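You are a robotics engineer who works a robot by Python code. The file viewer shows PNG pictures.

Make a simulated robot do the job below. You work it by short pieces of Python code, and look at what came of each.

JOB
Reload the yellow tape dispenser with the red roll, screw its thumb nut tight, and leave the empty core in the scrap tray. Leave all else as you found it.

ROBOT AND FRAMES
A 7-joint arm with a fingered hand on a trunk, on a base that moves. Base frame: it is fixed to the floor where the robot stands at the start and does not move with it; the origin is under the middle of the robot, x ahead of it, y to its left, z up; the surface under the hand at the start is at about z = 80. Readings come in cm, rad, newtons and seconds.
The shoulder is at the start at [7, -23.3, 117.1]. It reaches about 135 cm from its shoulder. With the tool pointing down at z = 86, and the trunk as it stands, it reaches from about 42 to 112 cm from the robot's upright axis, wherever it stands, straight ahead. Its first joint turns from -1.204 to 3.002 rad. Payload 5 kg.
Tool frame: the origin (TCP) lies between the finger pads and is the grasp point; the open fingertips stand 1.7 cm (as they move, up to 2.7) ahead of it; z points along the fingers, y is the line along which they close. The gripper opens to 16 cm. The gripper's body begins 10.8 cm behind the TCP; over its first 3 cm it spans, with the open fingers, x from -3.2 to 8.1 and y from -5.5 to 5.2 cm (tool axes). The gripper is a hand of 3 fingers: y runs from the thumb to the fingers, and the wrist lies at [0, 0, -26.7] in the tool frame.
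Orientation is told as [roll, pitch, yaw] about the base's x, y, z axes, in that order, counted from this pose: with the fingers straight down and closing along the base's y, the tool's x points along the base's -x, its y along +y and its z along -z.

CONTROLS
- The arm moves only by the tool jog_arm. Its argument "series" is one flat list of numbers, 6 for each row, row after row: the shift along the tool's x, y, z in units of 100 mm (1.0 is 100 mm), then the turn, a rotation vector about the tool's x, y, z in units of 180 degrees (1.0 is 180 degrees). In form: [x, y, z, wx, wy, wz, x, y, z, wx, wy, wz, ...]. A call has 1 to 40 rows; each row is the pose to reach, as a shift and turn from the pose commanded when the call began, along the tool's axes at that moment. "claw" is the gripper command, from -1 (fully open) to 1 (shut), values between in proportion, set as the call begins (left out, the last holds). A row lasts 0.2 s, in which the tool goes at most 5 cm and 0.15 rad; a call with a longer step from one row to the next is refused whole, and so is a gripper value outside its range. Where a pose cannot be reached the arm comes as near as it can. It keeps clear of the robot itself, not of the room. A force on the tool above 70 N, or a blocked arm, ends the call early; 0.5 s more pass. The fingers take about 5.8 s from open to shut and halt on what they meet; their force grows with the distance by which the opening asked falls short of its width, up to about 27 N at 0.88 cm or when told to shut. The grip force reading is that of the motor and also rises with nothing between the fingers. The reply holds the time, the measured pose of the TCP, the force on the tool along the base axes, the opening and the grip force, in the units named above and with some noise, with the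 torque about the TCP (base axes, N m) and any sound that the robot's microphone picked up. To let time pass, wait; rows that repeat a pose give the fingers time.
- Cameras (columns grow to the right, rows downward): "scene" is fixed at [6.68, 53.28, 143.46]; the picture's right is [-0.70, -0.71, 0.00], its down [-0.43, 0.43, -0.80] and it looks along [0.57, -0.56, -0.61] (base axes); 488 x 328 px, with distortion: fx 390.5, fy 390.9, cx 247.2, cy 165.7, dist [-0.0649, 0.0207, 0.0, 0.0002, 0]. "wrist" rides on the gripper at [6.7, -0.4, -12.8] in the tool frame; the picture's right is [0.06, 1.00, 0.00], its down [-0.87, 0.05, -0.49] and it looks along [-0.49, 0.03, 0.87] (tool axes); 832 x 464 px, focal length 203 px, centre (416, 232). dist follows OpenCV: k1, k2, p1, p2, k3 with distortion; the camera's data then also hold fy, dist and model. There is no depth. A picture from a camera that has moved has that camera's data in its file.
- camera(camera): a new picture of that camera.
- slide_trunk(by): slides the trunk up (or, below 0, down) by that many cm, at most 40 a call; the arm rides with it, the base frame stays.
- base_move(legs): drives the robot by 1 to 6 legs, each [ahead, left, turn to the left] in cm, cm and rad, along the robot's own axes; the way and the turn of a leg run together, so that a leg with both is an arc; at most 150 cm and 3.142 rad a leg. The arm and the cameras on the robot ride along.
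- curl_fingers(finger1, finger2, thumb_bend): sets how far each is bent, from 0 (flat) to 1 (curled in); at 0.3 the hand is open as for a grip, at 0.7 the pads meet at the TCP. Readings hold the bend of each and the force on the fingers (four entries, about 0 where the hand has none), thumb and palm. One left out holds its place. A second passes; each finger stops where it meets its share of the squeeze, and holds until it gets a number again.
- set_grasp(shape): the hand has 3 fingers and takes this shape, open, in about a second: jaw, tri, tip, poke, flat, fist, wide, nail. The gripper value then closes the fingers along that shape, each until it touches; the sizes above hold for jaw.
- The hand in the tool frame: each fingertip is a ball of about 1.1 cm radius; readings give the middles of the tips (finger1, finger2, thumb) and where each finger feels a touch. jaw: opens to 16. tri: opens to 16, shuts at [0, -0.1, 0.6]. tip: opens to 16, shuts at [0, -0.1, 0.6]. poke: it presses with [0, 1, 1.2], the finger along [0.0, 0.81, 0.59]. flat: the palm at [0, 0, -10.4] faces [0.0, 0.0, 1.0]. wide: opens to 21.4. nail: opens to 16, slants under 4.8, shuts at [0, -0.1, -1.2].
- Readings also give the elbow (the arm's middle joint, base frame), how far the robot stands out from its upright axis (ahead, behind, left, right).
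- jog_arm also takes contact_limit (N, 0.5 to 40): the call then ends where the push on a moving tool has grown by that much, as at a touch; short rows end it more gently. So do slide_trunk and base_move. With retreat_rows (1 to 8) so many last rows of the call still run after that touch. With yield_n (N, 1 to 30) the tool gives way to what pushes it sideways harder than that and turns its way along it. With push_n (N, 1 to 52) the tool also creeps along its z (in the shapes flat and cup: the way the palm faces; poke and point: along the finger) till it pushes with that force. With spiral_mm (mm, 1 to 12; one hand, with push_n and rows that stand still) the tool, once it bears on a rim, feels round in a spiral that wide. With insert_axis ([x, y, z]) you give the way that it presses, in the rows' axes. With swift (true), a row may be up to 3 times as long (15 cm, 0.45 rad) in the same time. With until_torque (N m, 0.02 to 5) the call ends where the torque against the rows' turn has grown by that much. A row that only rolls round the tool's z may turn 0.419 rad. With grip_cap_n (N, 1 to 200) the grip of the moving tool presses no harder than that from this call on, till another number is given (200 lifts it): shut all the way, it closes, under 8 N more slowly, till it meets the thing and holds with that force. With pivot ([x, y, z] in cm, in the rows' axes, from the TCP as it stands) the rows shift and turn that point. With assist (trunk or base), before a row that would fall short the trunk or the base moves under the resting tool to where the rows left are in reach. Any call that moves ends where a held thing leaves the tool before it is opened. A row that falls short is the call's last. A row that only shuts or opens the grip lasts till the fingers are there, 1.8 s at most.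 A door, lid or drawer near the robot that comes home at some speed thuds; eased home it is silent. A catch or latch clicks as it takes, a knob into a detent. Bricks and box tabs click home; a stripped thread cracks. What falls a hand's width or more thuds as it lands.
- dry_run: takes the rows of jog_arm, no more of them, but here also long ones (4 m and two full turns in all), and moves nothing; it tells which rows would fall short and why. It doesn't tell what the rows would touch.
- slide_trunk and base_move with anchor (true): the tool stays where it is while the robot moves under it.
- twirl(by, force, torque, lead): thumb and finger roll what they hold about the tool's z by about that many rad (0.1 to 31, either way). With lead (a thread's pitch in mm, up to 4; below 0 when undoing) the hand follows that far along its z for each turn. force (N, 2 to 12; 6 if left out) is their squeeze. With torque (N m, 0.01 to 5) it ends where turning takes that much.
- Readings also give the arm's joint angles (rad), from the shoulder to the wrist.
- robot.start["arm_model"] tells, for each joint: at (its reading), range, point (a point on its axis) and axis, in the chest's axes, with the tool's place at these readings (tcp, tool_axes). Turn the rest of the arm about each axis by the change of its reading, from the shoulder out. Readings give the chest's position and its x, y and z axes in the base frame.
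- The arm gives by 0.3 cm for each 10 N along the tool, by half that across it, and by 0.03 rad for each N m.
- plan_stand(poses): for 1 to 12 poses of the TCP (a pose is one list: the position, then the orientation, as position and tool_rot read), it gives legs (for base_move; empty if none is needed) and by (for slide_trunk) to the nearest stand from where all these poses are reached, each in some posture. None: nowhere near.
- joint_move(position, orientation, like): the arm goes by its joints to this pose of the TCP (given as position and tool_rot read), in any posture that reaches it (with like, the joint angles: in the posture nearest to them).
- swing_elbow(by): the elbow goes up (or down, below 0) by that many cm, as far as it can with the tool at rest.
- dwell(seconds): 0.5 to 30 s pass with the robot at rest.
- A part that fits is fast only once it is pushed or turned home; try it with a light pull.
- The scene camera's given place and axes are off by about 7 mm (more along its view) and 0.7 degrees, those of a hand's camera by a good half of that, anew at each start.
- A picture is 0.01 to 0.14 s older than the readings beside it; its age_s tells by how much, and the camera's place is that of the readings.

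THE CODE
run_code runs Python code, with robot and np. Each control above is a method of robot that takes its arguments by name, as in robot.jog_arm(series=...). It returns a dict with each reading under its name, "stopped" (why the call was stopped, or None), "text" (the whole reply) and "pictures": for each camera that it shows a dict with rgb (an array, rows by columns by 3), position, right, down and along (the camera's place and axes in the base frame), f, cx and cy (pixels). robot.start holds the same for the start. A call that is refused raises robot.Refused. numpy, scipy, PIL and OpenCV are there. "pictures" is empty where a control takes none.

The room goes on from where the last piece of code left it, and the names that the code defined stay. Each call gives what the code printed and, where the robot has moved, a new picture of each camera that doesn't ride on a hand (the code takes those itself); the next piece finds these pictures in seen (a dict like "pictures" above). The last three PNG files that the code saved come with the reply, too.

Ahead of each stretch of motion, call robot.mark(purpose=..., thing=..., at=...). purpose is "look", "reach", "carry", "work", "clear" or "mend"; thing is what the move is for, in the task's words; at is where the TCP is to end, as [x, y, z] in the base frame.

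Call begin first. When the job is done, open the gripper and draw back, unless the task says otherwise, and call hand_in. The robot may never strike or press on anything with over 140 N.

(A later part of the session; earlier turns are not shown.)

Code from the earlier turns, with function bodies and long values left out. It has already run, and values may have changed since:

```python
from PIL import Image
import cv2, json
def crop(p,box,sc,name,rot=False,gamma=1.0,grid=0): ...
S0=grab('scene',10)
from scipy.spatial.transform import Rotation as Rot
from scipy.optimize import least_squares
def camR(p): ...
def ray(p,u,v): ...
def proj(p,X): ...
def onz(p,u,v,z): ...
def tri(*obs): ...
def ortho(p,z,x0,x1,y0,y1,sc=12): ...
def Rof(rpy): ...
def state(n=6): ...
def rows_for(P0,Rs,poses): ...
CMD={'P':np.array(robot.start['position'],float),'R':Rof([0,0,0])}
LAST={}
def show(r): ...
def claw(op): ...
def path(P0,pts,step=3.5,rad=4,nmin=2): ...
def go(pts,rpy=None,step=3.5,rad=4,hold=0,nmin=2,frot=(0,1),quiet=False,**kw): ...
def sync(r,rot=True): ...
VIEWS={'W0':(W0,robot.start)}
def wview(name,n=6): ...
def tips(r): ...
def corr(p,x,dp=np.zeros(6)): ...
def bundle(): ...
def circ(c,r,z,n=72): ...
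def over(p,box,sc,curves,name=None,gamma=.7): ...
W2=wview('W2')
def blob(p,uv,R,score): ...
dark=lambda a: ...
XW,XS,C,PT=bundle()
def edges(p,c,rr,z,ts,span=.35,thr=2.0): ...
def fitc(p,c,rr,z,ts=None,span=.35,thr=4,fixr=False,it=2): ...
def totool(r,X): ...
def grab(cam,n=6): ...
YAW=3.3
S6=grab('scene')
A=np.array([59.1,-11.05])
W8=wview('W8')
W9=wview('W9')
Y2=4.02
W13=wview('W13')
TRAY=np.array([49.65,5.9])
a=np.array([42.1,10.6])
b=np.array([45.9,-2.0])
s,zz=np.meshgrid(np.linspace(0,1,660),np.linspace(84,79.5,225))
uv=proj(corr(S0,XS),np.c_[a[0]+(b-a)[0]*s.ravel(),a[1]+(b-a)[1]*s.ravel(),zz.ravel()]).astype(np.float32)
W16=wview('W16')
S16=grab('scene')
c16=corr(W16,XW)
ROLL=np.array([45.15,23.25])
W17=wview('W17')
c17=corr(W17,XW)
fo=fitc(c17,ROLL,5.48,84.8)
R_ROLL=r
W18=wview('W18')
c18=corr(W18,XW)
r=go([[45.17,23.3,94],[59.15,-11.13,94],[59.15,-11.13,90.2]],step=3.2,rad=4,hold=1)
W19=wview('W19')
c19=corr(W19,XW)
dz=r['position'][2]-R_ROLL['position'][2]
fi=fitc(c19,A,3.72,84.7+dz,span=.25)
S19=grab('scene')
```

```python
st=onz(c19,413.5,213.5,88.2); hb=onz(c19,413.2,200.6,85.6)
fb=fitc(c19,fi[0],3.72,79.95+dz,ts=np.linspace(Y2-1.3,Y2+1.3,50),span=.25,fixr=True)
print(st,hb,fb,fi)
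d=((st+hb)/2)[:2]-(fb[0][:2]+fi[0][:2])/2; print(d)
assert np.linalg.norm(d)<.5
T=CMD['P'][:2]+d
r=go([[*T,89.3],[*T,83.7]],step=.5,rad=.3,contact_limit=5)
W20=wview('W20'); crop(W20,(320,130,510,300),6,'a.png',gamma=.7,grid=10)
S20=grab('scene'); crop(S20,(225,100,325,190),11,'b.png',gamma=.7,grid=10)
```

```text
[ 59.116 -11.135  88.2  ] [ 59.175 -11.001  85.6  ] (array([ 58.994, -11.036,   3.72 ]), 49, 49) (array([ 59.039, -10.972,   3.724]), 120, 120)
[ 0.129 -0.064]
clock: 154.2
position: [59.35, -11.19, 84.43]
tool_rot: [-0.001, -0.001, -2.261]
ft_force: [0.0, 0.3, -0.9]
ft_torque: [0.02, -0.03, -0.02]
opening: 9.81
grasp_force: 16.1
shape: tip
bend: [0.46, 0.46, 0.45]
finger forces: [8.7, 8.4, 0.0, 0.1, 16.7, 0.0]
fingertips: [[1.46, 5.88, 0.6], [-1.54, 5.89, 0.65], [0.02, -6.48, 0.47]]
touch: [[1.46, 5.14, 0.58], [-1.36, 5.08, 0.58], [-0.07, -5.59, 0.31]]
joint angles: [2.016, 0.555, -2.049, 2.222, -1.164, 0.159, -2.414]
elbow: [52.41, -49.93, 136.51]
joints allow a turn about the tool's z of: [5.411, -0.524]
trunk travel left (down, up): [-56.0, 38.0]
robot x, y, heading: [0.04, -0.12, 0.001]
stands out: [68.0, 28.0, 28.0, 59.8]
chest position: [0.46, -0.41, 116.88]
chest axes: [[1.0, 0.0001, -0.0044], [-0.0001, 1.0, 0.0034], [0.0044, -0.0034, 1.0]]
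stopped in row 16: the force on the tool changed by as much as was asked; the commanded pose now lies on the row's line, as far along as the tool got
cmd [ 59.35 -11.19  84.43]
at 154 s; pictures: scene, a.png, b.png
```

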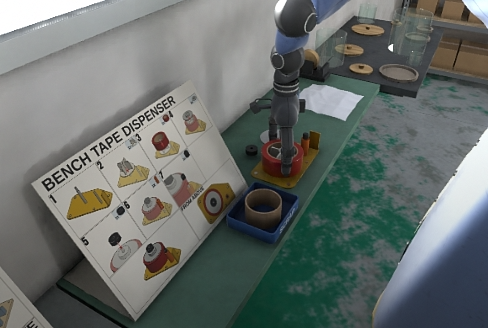

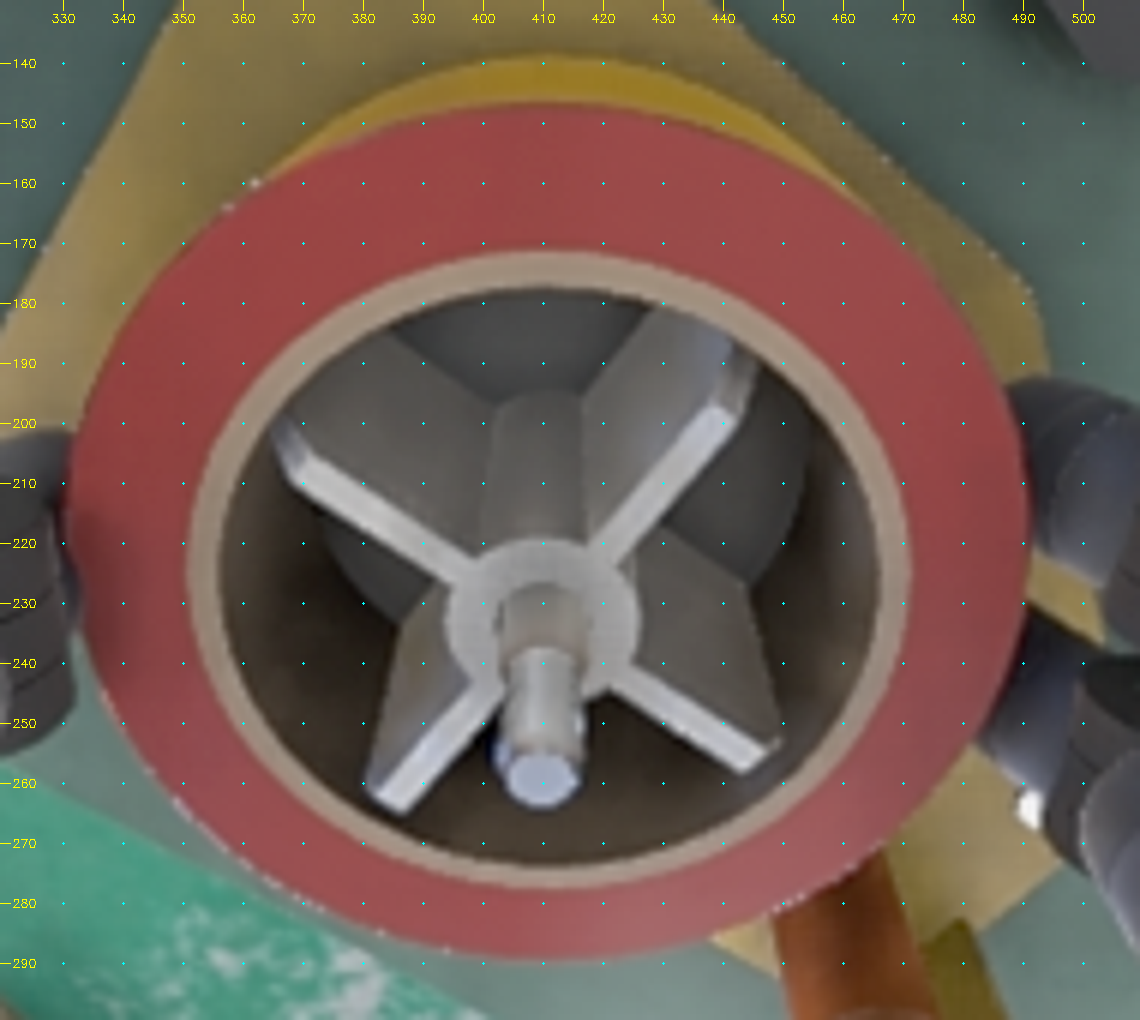

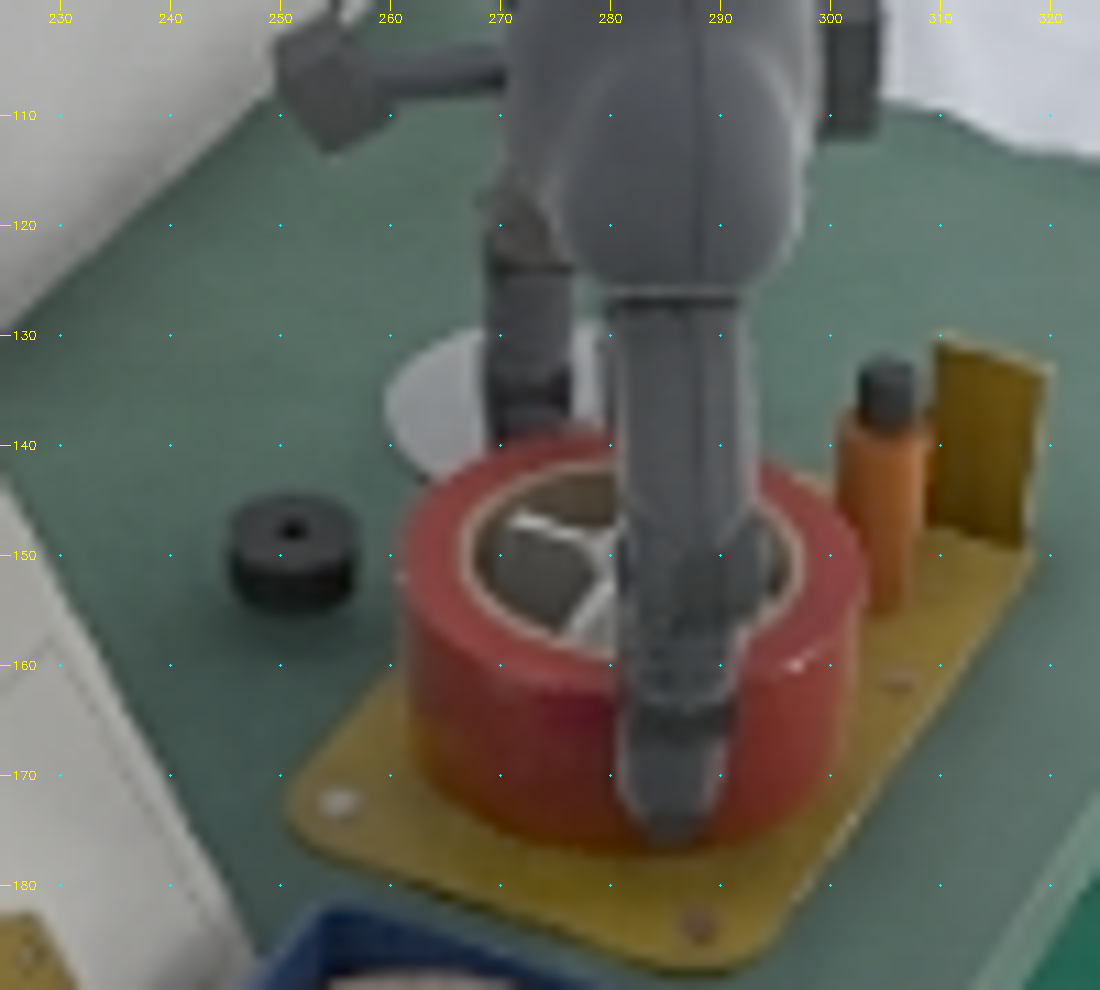

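```python
CMD['R']=Rof([0,0,Y2]); CMD['P']=np.array([*T,84.4])
robot.mark(purpose='clear',thing='red roll',at=[*T,88.5])
r=robot.jog_arm(series=[0]*6+sum([[0,0,-z/10,0,0,0] for z in (0,.3,1.2,2.6,4.1)],[]),claw=claw(11.8)); LAST['r']=r; print(r['stopped'],r['position'],r['opening'],r['grasp_force'],r['ft_force'])
CMD['P'][2]+=4.1
assert not r['stopped']
robot.mark(purpose='reach',thing='retaining disc of the dispenser',at=[69.93,-20.32,82.3])
r=go([[*T,92.5],[69.93,-20.32,92.5],[69.93,-20.32,83.2]],rpy=[0,0,YAW],step=2.3,rad=3,frot=(.05,.7),claw=claw(4.8))
W21=wview('W21'); c21=corr(W21,XW); fd=fitc(c21,(69.9,-20.3),4.6,80.3); print(fd,totool(r,np.r_[fd[0][:2],80.3]))
crop(W21,(300,120,530,300),5,'a.png',gamma=.7,grid=10)
S21=grab('scene'); crop(S21,(225,100,325,190),11,'b.png',gamma=.7,grid=10)
```

```text
None [59.36, -11.14, 88.73] 11.79 0.1 [-0.3, -0.5, 0.4]
clock: 160.0
position: [70.01, -20.15, 83.07]
tool_rot: [0.002, -0.001, -2.982]
ft_force: [-0.3, 0.5, -0.5]
ft_torque: [0.03, -0.03, 0.01]
opening: 4.77
grasp_force: 0.1
shape: tip
bend: [0.58, 0.58, 0.58]
finger forces: [0.0, 0.0, 0.0, 0.0, 0.0, 0.0]
fingertips: [[1.43, 3.4, 0.53], [-1.56, 3.49, 0.63], [0.08, -3.61, 0.5]]
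joint angles: [1.986, 0.66, -2.1, 1.993, -1.204, 0.185, -2.021]
elbow: [50.21, -55.24, 134.05]
joints allow a turn about the tool's z of: [5.061, -1.047]
trunk travel left (down, up): [-56.0, 38.0]
robot x, y, heading: [0.04, -0.12, 0.001]
stands out: [78.9, 28.0, 28.0, 65.2]
chest position: [0.49, -0.47, 116.89]
chest axes: [[1.0, 0.0, -0.0046], [0.0, 1.0, 0.0039], [0.0046, -0.0039, 1.0]]
cmd [ 69.93 -20.32  83.2 ]
(array([ 70.017, -20.462,   4.566]), 90, 97) [-0.04   0.304  2.771]
at 160 s; pictures: scene, a.png, b.png
```

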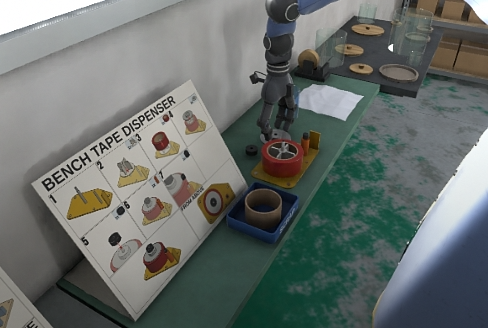

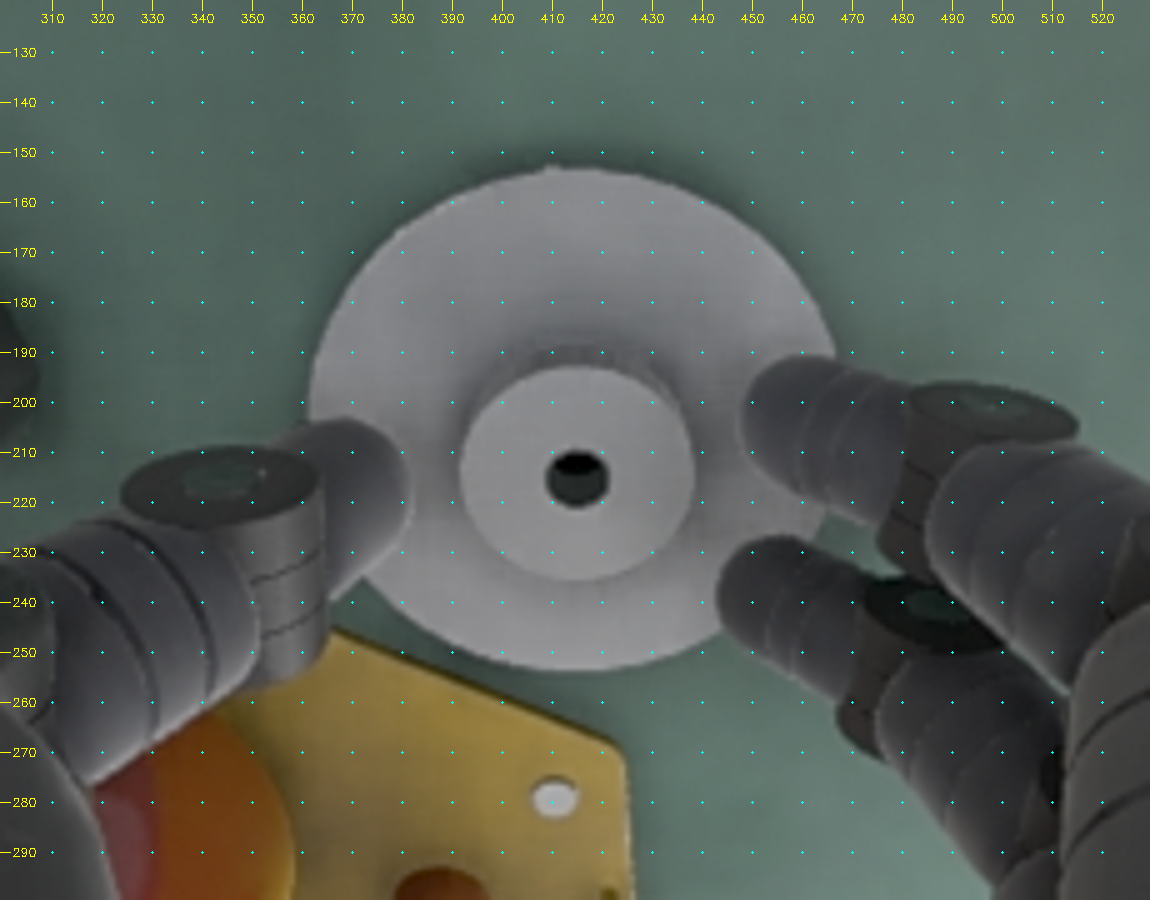

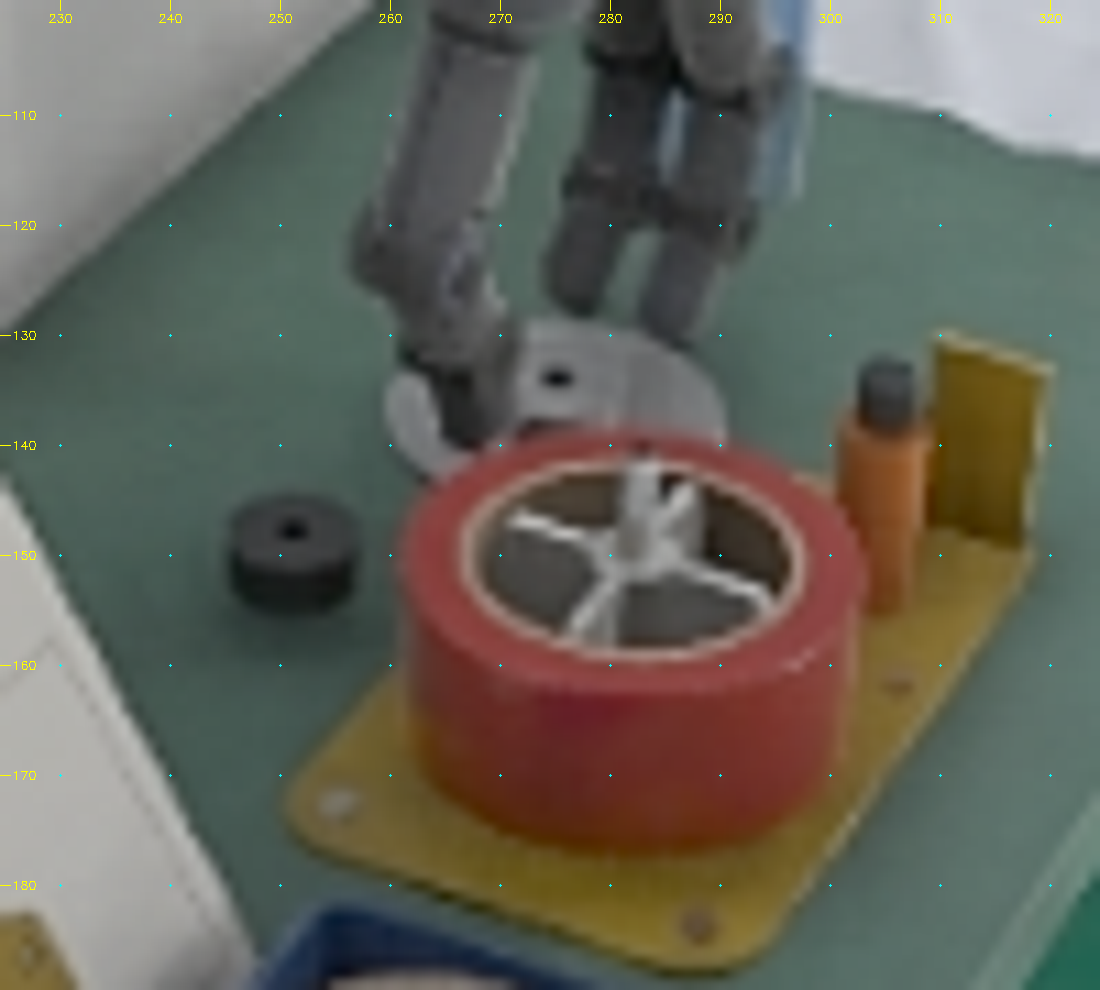

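```python
r=go([[69.93,-20.34,81.7]],step=.22,contact_limit=2.5,quiet=True); print(r['stopped'],r['position'],r['ft_force'],r['finger forces'])
CMD['R']=Rof([0,0,YAW]); CMD['P']=np.array([69.93,-20.33,r['position'][2]])
r=robot.jog_arm(series=[0]*18,claw=1,grip_cap_n=12); show(r); R_D2=r
W22=wview('W22'); crop(W22,(330,135,500,285),5,'c.png',gamma=.7,grid=10)
assert 2.4<r['opening']<3.1 and r['grasp_force']>8
CMD['P'][2]=r['position'][2]
robot.mark(purpose='carry',thing='retaining disc of the dispenser',at=[59.13,-11.1,88.0])
r=go([[69.93,-20.33,92.6],[59.13,-11.08,92.6],[59.13,-11.08,91.2]],step=2,rad=2,hold=1)
W23=wview('W23'); c23=corr(W23,XW)
crop(W23,(330,125,530,285),6,'a.png',gamma=.7,grid=10)
S23=grab('scene'); crop(S23,(225,100,325,190),11,'b.png',gamma=.7,grid=10)
```

```text
stopped in row 8: the force on the tool changed by as much as was asked; the commanded pose now lies on the row's line, as far along as the tool got [69.92, -20.43, 82.32] [-0.7, 0.7, 2.6] [0.0, 1.1, 0.0, 0.1, 0.8, 0.0]
clock: 163.8
position: [69.88, -20.39, 82.3]
tool_rot: [0.002, -0.001, -2.982]
ft_force: [-1.0, 1.0, -0.1]
mean force: [-0.14, -0.01, 1.27]
ft_torque: [0.0, 0.05, 0.04]
opening: 2.83
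grasp_force: 12.4
shape: tip
bend: [0.64, 0.64, 0.63]
finger forces: [4.5, 4.2, 0.0, 0.1, 8.8, 0.1]
fingertips: [[1.62, 2.35, 0.57], [-1.46, 2.41, 0.58], [0.07, -2.47, 0.51]]
touch: [[1.12, 1.55, 0.83], [-0.95, 1.83, 0.69], [-0.11, -1.54, 0.71]]
joint angles: [1.972, 0.661, -2.103, 1.993, -1.199, 0.171, -2.023]
elbow: [50.38, -55.58, 133.34]
joints allow a turn about the tool's z of: [5.061, -1.047]
trunk travel left (down, up): [-56.0, 38.0]
robot x, y, heading: [0.04, -0.12, 0.001]
stands out: [78.8, 28.0, 28.0, 65.3]
chest position: [0.48, -0.47, 116.89]
chest axes: [[1.0, 0.0, -0.0045], [0.0, 1.0, 0.0038], [0.0045, -0.0038, 1.0]]
clock: 167.2
position: [58.96, -10.95, 91.13]
tool_rot: [0.002, 0.0, -2.982]
ft_force: [-0.4, -0.2, -0.9]
ft_torque: [0.01, 0.01, 0.0]
opening: 2.83
grasp_force: 11.8
shape: tip
bend: [0.64, 0.64, 0.63]
finger forces: [4.7, 4.2, 0.1, 0.1, 8.6, 0.1]
fingertips: [[1.62, 2.35, 0.57], [-1.46, 2.41, 0.58], [0.07, -2.47, 0.51]]
touch: [[1.17, 1.55, 0.7], [-0.92, 1.71, 0.79], [-0.12, -1.71, 0.81]]
joint angles: [2.126, 0.56, -2.014, 2.234, -1.19, 0.283, -1.679]
elbow: [49.86, -50.31, 142.0]
joints allow a turn about the tool's z of: [4.712, -1.222]
trunk travel left (down, up): [-56.0, 38.0]
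robot x, y, heading: [0.04, -0.12, 0.001]
stands out: [67.9, 28.0, 28.0, 60.0]
chest position: [0.59, -0.41, 116.8]
chest axes: [[1.0, 0.0, -0.0043], [0.0, 1.0, 0.0034], [0.0043, -0.0034, 1.0]]
cmd [ 59.13 -11.08  91.2 ]
at 167 s; pictures: scene, c.png, a.png, b.png
```

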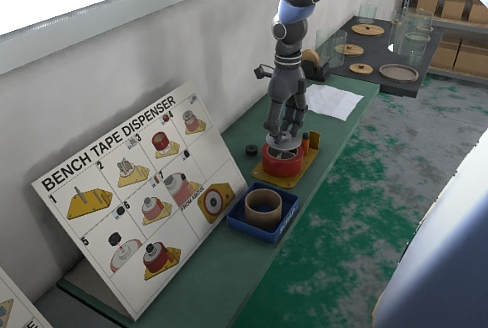

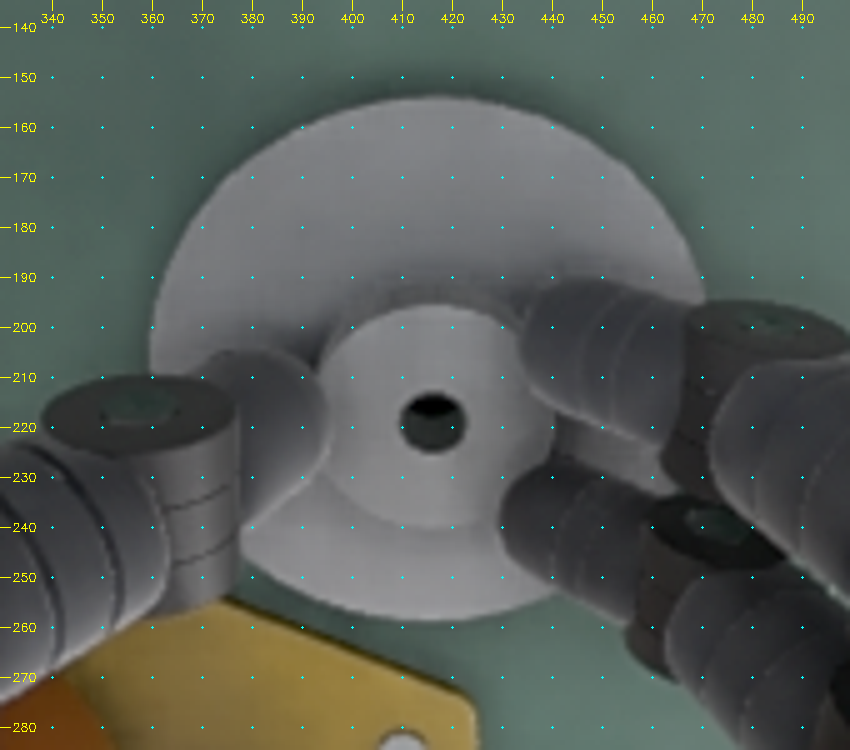

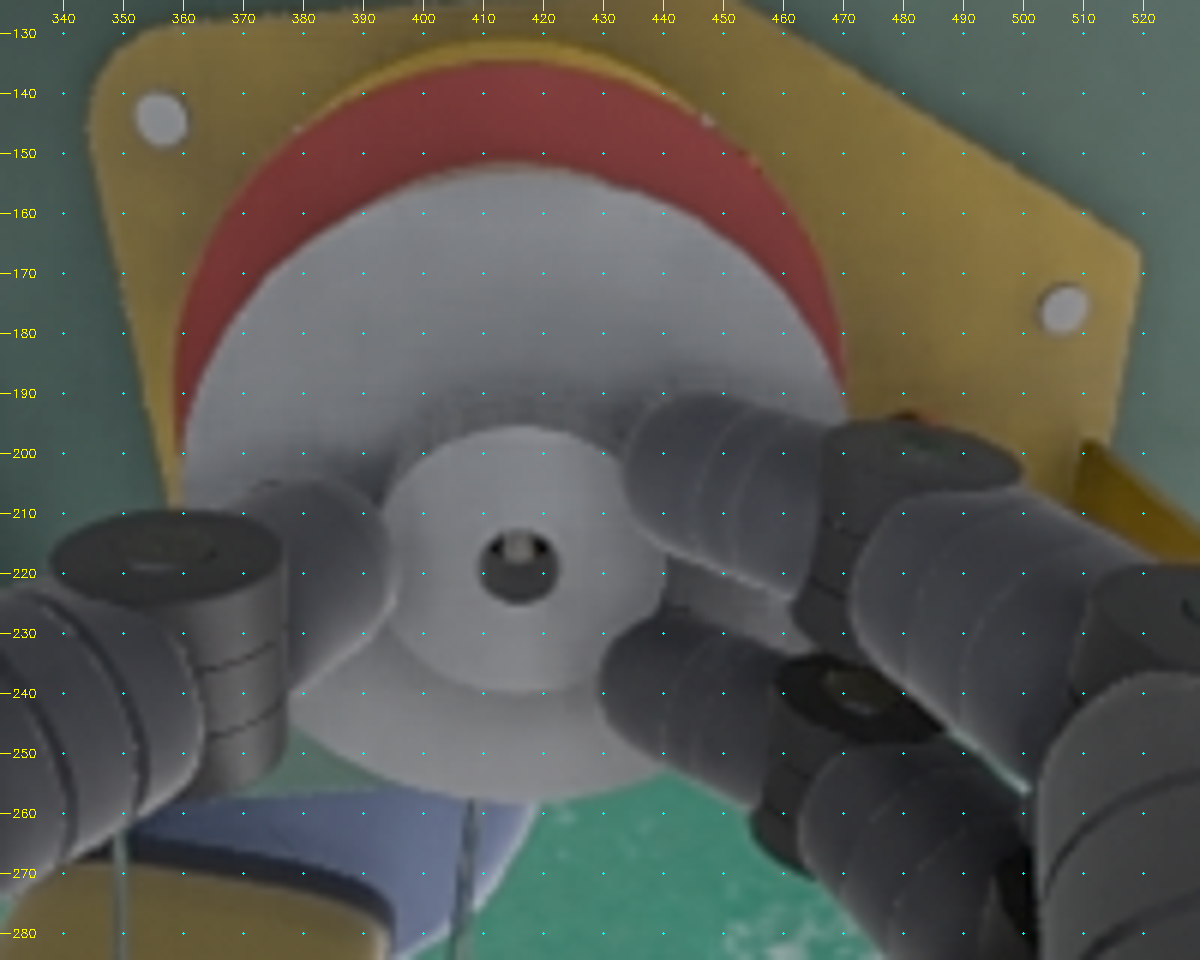

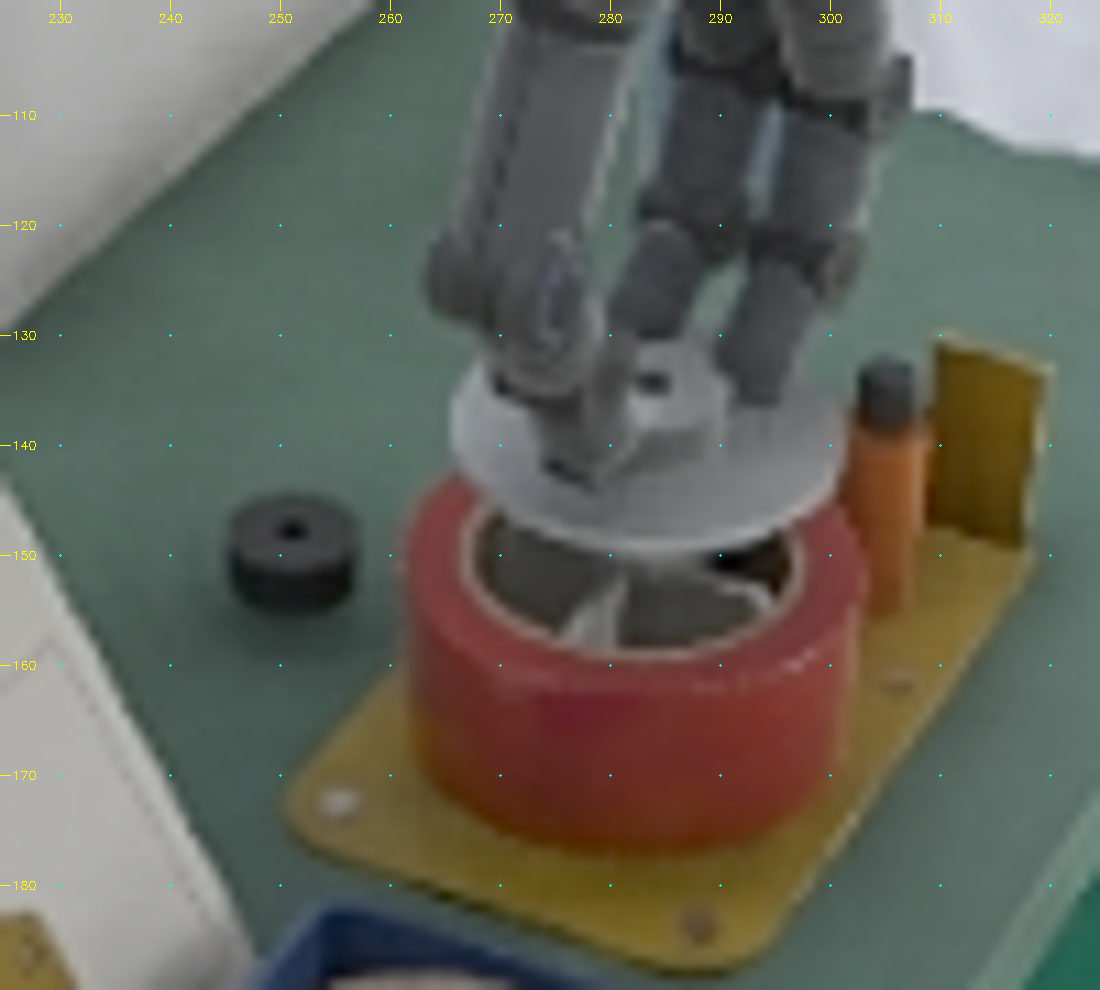

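```python
blue=lambda a:a[...,2]-0.5*a[...,0]
def loc(p,names=('screwB','screwD'),verbose=False):
    c=corr(p,XW); uv=[blob(p,proj(c,PT[k])[0],7.5,blue) for k in names]; p0=c['position'].copy(); R=camR(c)
    def mk(x):
        q=dict(c); q['position']=p0+x[:3]; q['right'],q['down'],q['along']=(Rot.from_rotvec([0,0,x[3]]).as_matrix()@R).T; return q
    s=least_squares(lambda x:np.r_[np.concatenate([(proj(mk(x),PT[k])[0]-u)/.2 for k,u in zip(names,uv)]),x[:3]/.3,x[3]/.003],np.zeros(4))
    if verbose: print('  loc',np.round(uv,1).tolist(),s.x,round(s.cost,2))
    return mk(s.x)
def disc_pose(c,zg,R_=4.58):
    x,n,m=fitc(c,A,R_,zg,span=.25); o=c['position']; k=R_/x[2]
    return o+(np.r_[x[:2],zg]-o)*k,n,m
for nm,zg in (('W3',85.95),('W8',85.95),('W9',85.95),('W10',90.8),('W23',89.15)):
    c=loc(VIEWS[nm][0],verbose=True); print(nm,disc_pose(c,zg))
c=loc(W8); print('stud8',onz(c,414.9,224.8,88.2),'hole',onz(c,415,217.3,87.0))
c=loc(W9); print('stud9',onz(c,414.5,228,88.2),'hole',onz(c,415.4,220,87.0),c['position'])
c=loc(W23); print('hole23',onz(c,416,219,c['position'][2]-(loc(W9)['position'][2]-87.0)),c['position'])
print('stud',tri((loc(W8),414.9,224.8),(loc(W9),414.5,228),(loc(W13,('screwA','screwB')),414.5,219.5),(loc(W2,('screwA','screwC')),415.8,221.3),(corr(S6,XS),283,141.3)))
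```

```text
loc [[346.6, 158.8], [515.4, 164.1]] [ 0.023 -0.022  0.01   0.   ] 0.01
W3 (array([ 59.11 , -11.037,  85.94 ]), 82, 86)
  loc [[349.8, 149.1], [516.8, 183.4]] [ 0.028  0.162 -0.076  0.001] 0.22
W8 (array([ 59.104, -11.03 ,  85.923]), 88, 95)
  loc [[348.0, 149.8], [518.5, 184.7]] [ 0.089 -0.01  -0.053  0.001] 0.21
W9 (array([ 59.105, -11.117,  85.944]), 79, 88)
  loc [[358.5, 145.0], [500.4, 174.6]] [-0.062  0.116  0.008  0.003] 0.77
W10 (array([ 59.232, -11.158,  90.722]), 48, 58)
  loc [[356.4, 144.4], [507.0, 176.2]] [-0.075  0.212 -0.123  0.   ] 0.39
W23 (array([ 59.116, -11.118,  89.132]), 72, 85)
stud8 [ 59.04 -11.01  88.2 ] hole [ 59.092 -11.02   87.   ]
stud9 [ 59.037 -11.044  88.2  ] hole [ 59.109 -11.109  87.   ] [ 65.875  -9.437 101.159]
hole23 [ 59.064 -11.105  90.16 ] [ 65.69   -9.374 104.319]
stud (array([ 59.025, -11.064,  88.236]), [0.06, 0.04, 0.07, 0.03, 0.05])
at 167 s; pictures: none, as the robot has not moved
```

```python
T=CMD['P'][:2]+np.array([-0.02,0.07])
r=go([[*T,90.85],[*T,87.4]],step=.3,rad=.1,contact_limit=3)
W24=wview('W24'); c=loc(W24,verbose=True); print(disc_pose(c,85.95+r['position'][2]-88),c['position'])
crop(W24,(330,125,530,285),6,'a.png',gamma=.7,grid=10)
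S24=grab('scene'); crop(S24,(225,100,325,190),11,'b.png',gamma=.7,grid=10)
```

```text
clock: 170.4
position: [59.02, -11.04, 87.93]
tool_rot: [0.0, -0.001, -2.982]
ft_force: [-0.6, 0.6, 2.1]
ft_torque: [0.01, -0.01, 0.0]
opening: 2.88
grasp_force: 11.9
shape: tip
bend: [0.64, 0.64, 0.63]
finger forces: [5.6, 5.1, 0.0, 0.1, 10.3, 0.0]
fingertips: [[1.62, 2.35, 0.57], [-1.46, 2.41, 0.58], [0.07, -2.47, 0.51]]
touch: [[1.15, 1.68, 0.71], [-1.05, 1.81, 0.68], [-0.02, -1.69, 0.87]]
joint angles: [2.075, 0.553, -2.03, 2.232, -1.178, 0.223, -1.677]
elbow: [51.09, -50.19, 139.46]
joints allow a turn about the tool's z of: [4.712, -1.222]
trunk travel left (down, up): [-55.9, 38.1]
robot x, y, heading: [0.04, -0.12, 0.001]
stands out: [68.0, 28.0, 28.0, 59.7]
chest position: [0.57, -0.4, 116.81]
chest axes: [[1.0, 0.0, -0.0041], [0.0, 1.0, 0.0033], [0.0041, -0.0033, 1.0]]
stopped in row 14: the force on the tool changed by as much as was asked; the commanded pose now lies on the row's line, as far along as the tool got
cmd [ 59.02 -11.04  87.93]
  loc [[349.1, 148.7], [520.2, 184.5]] [-0.058  0.047 -0.016  0.   ] 0.05
(array([ 59.116, -11.059,  85.952]), 82, 88) [ 65.727  -9.33  101.096]
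at 170 s; pictures: scene, a.png, b.png
```

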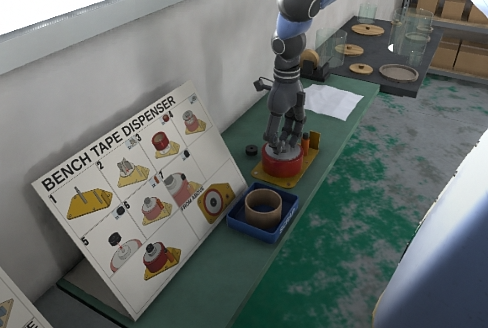

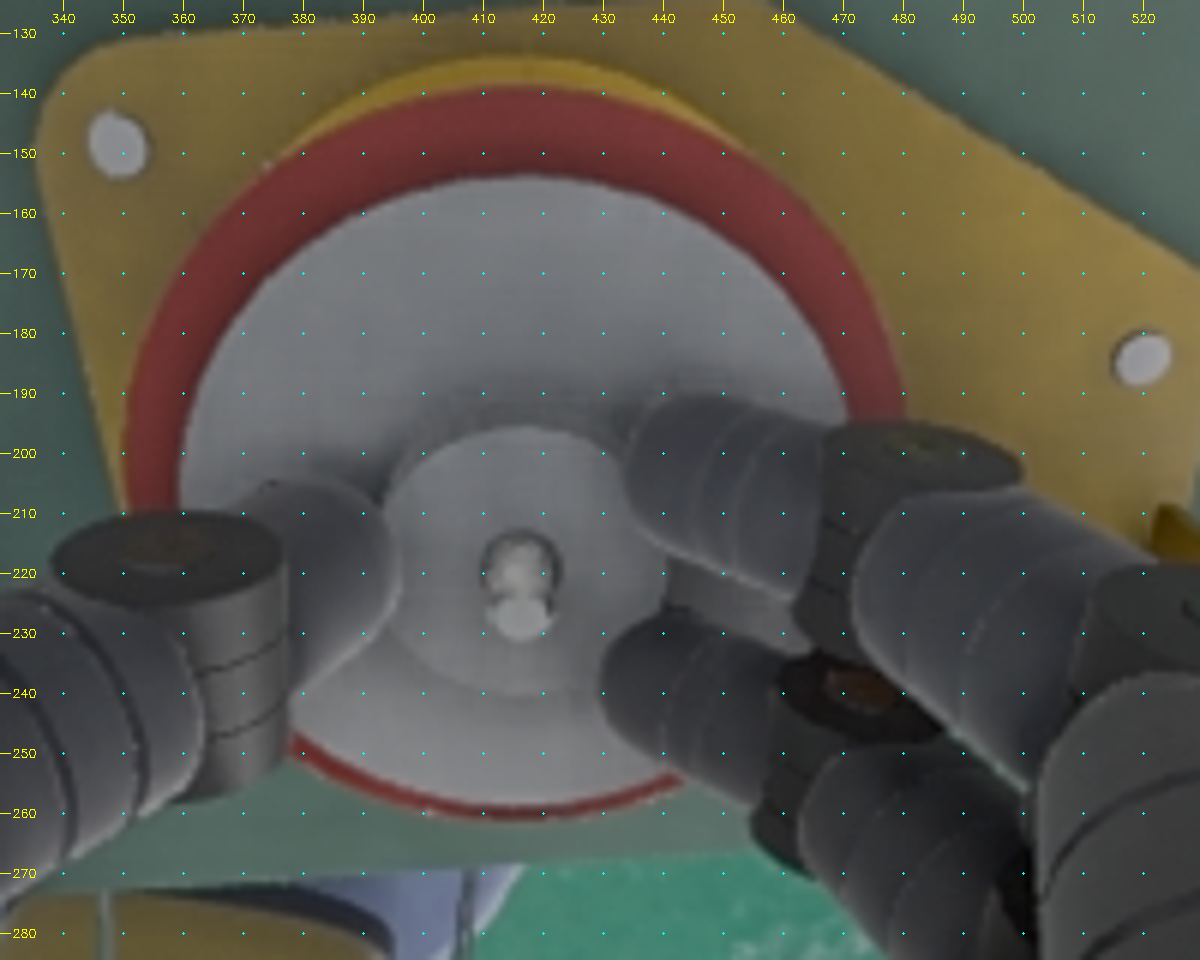

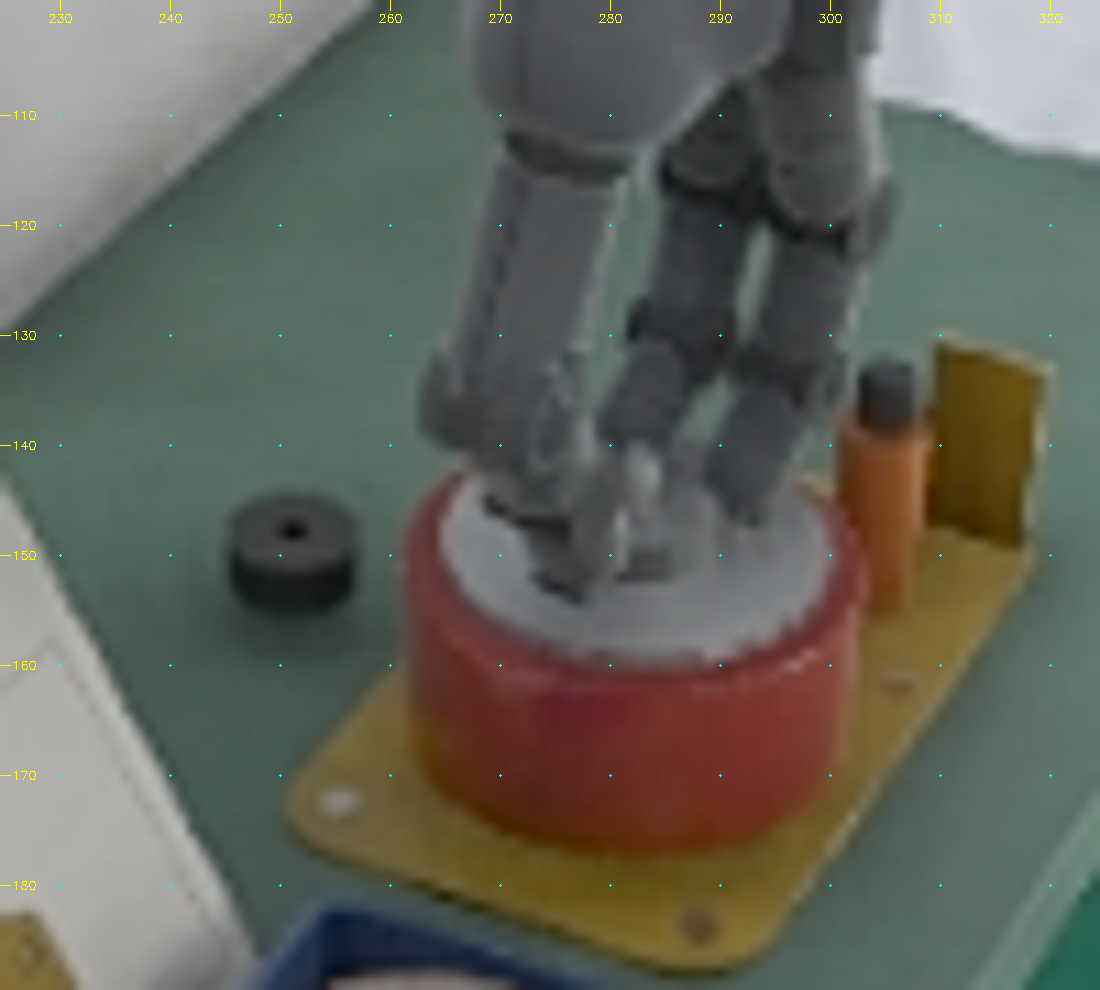

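```python
CMD['R']=Rof([0,0,YAW]); CMD['P']=np.array([*T,87.95])
robot.mark(purpose='clear',thing='retaining disc of the dispenser',at=[*T,88.2])
r=robot.jog_arm(series=[0]*6+[0,0,-.005,0,0,0]+[0,0,-.025,0,0,0],claw=claw(4.6)); LAST['r']=r; print(r['stopped'],r['position'],r['opening'],r['grasp_force'],r['ft_force'])
CMD['P'][2]+=.25
W25=wview('W25'); print(disc_pose(loc(W25),85.95))
robot.mark(purpose='reach',thing='thumb nut',at=[69,-9.5,82])
r=go([[*T,92],[69.02,-9.5,92],[69.02,-9.5,82.8]],step=2.5,rad=2.5)
W26=wview('W26'); c26=corr(W26,XW); crop(W26,(300,120,530,300),5,'a.png',gamma=.7,grid=10)
fn=fitc(c26,(69.1,-9.6),1.68,81.8,span=.3); print(fn,totool(r,np.r_[fn[0][:2],81.8]))
S26=grab('scene'); crop(S26,(225,100,325,190),11,'b.png',gamma=.7,grid=10)
crop(W16,(590,180,760,360),6,'c.png',gamma=.7,grid=10)
```

```text
None [58.92, -10.99, 88.28] 4.76 0.1 [0.3, 0.5, -0.3]
(array([ 59.147, -10.978,  85.953]), 89, 91)
clock: 174.6
position: [69.1, -9.47, 82.67]
tool_rot: [0.002, -0.001, -2.982]
ft_force: [-0.7, 0.5, 0.3]
ft_torque: [0.03, 0.04, 0.02]
opening: 4.76
grasp_force: 0.1
shape: tip
bend: [0.59, 0.58, 0.58]
finger forces: [0.0, 0.0, 0.1, 0.0, 0.1, 0.1]
fingertips: [[1.5, 3.28, 0.57], [-1.46, 3.49, 0.58], [-0.02, -3.51, 0.38]]
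joint angles: [1.977, 0.476, -2.084, 1.983, -1.147, 0.202, -1.847]
elbow: [55.02, -46.1, 135.69]
joints allow a turn about the tool's z of: [4.887, -1.222]
trunk travel left (down, up): [-55.9, 38.1]
robot x, y, heading: [0.04, -0.12, 0.001]
stands out: [77.9, 28.0, 28.0, 55.8]
chest position: [0.63, -0.4, 117.02]
chest axes: [[1.0, 0.0, -0.0048], [0.0, 1.0, 0.003], [0.0048, -0.003, 1.0]]
cmd [69.02 -9.5  82.8 ]
(array([69.263, -9.794,  1.749]), 60, 67) [0.11  0.344 0.871]
at 175 s; pictures: scene, a.png, b.png, c.png
```

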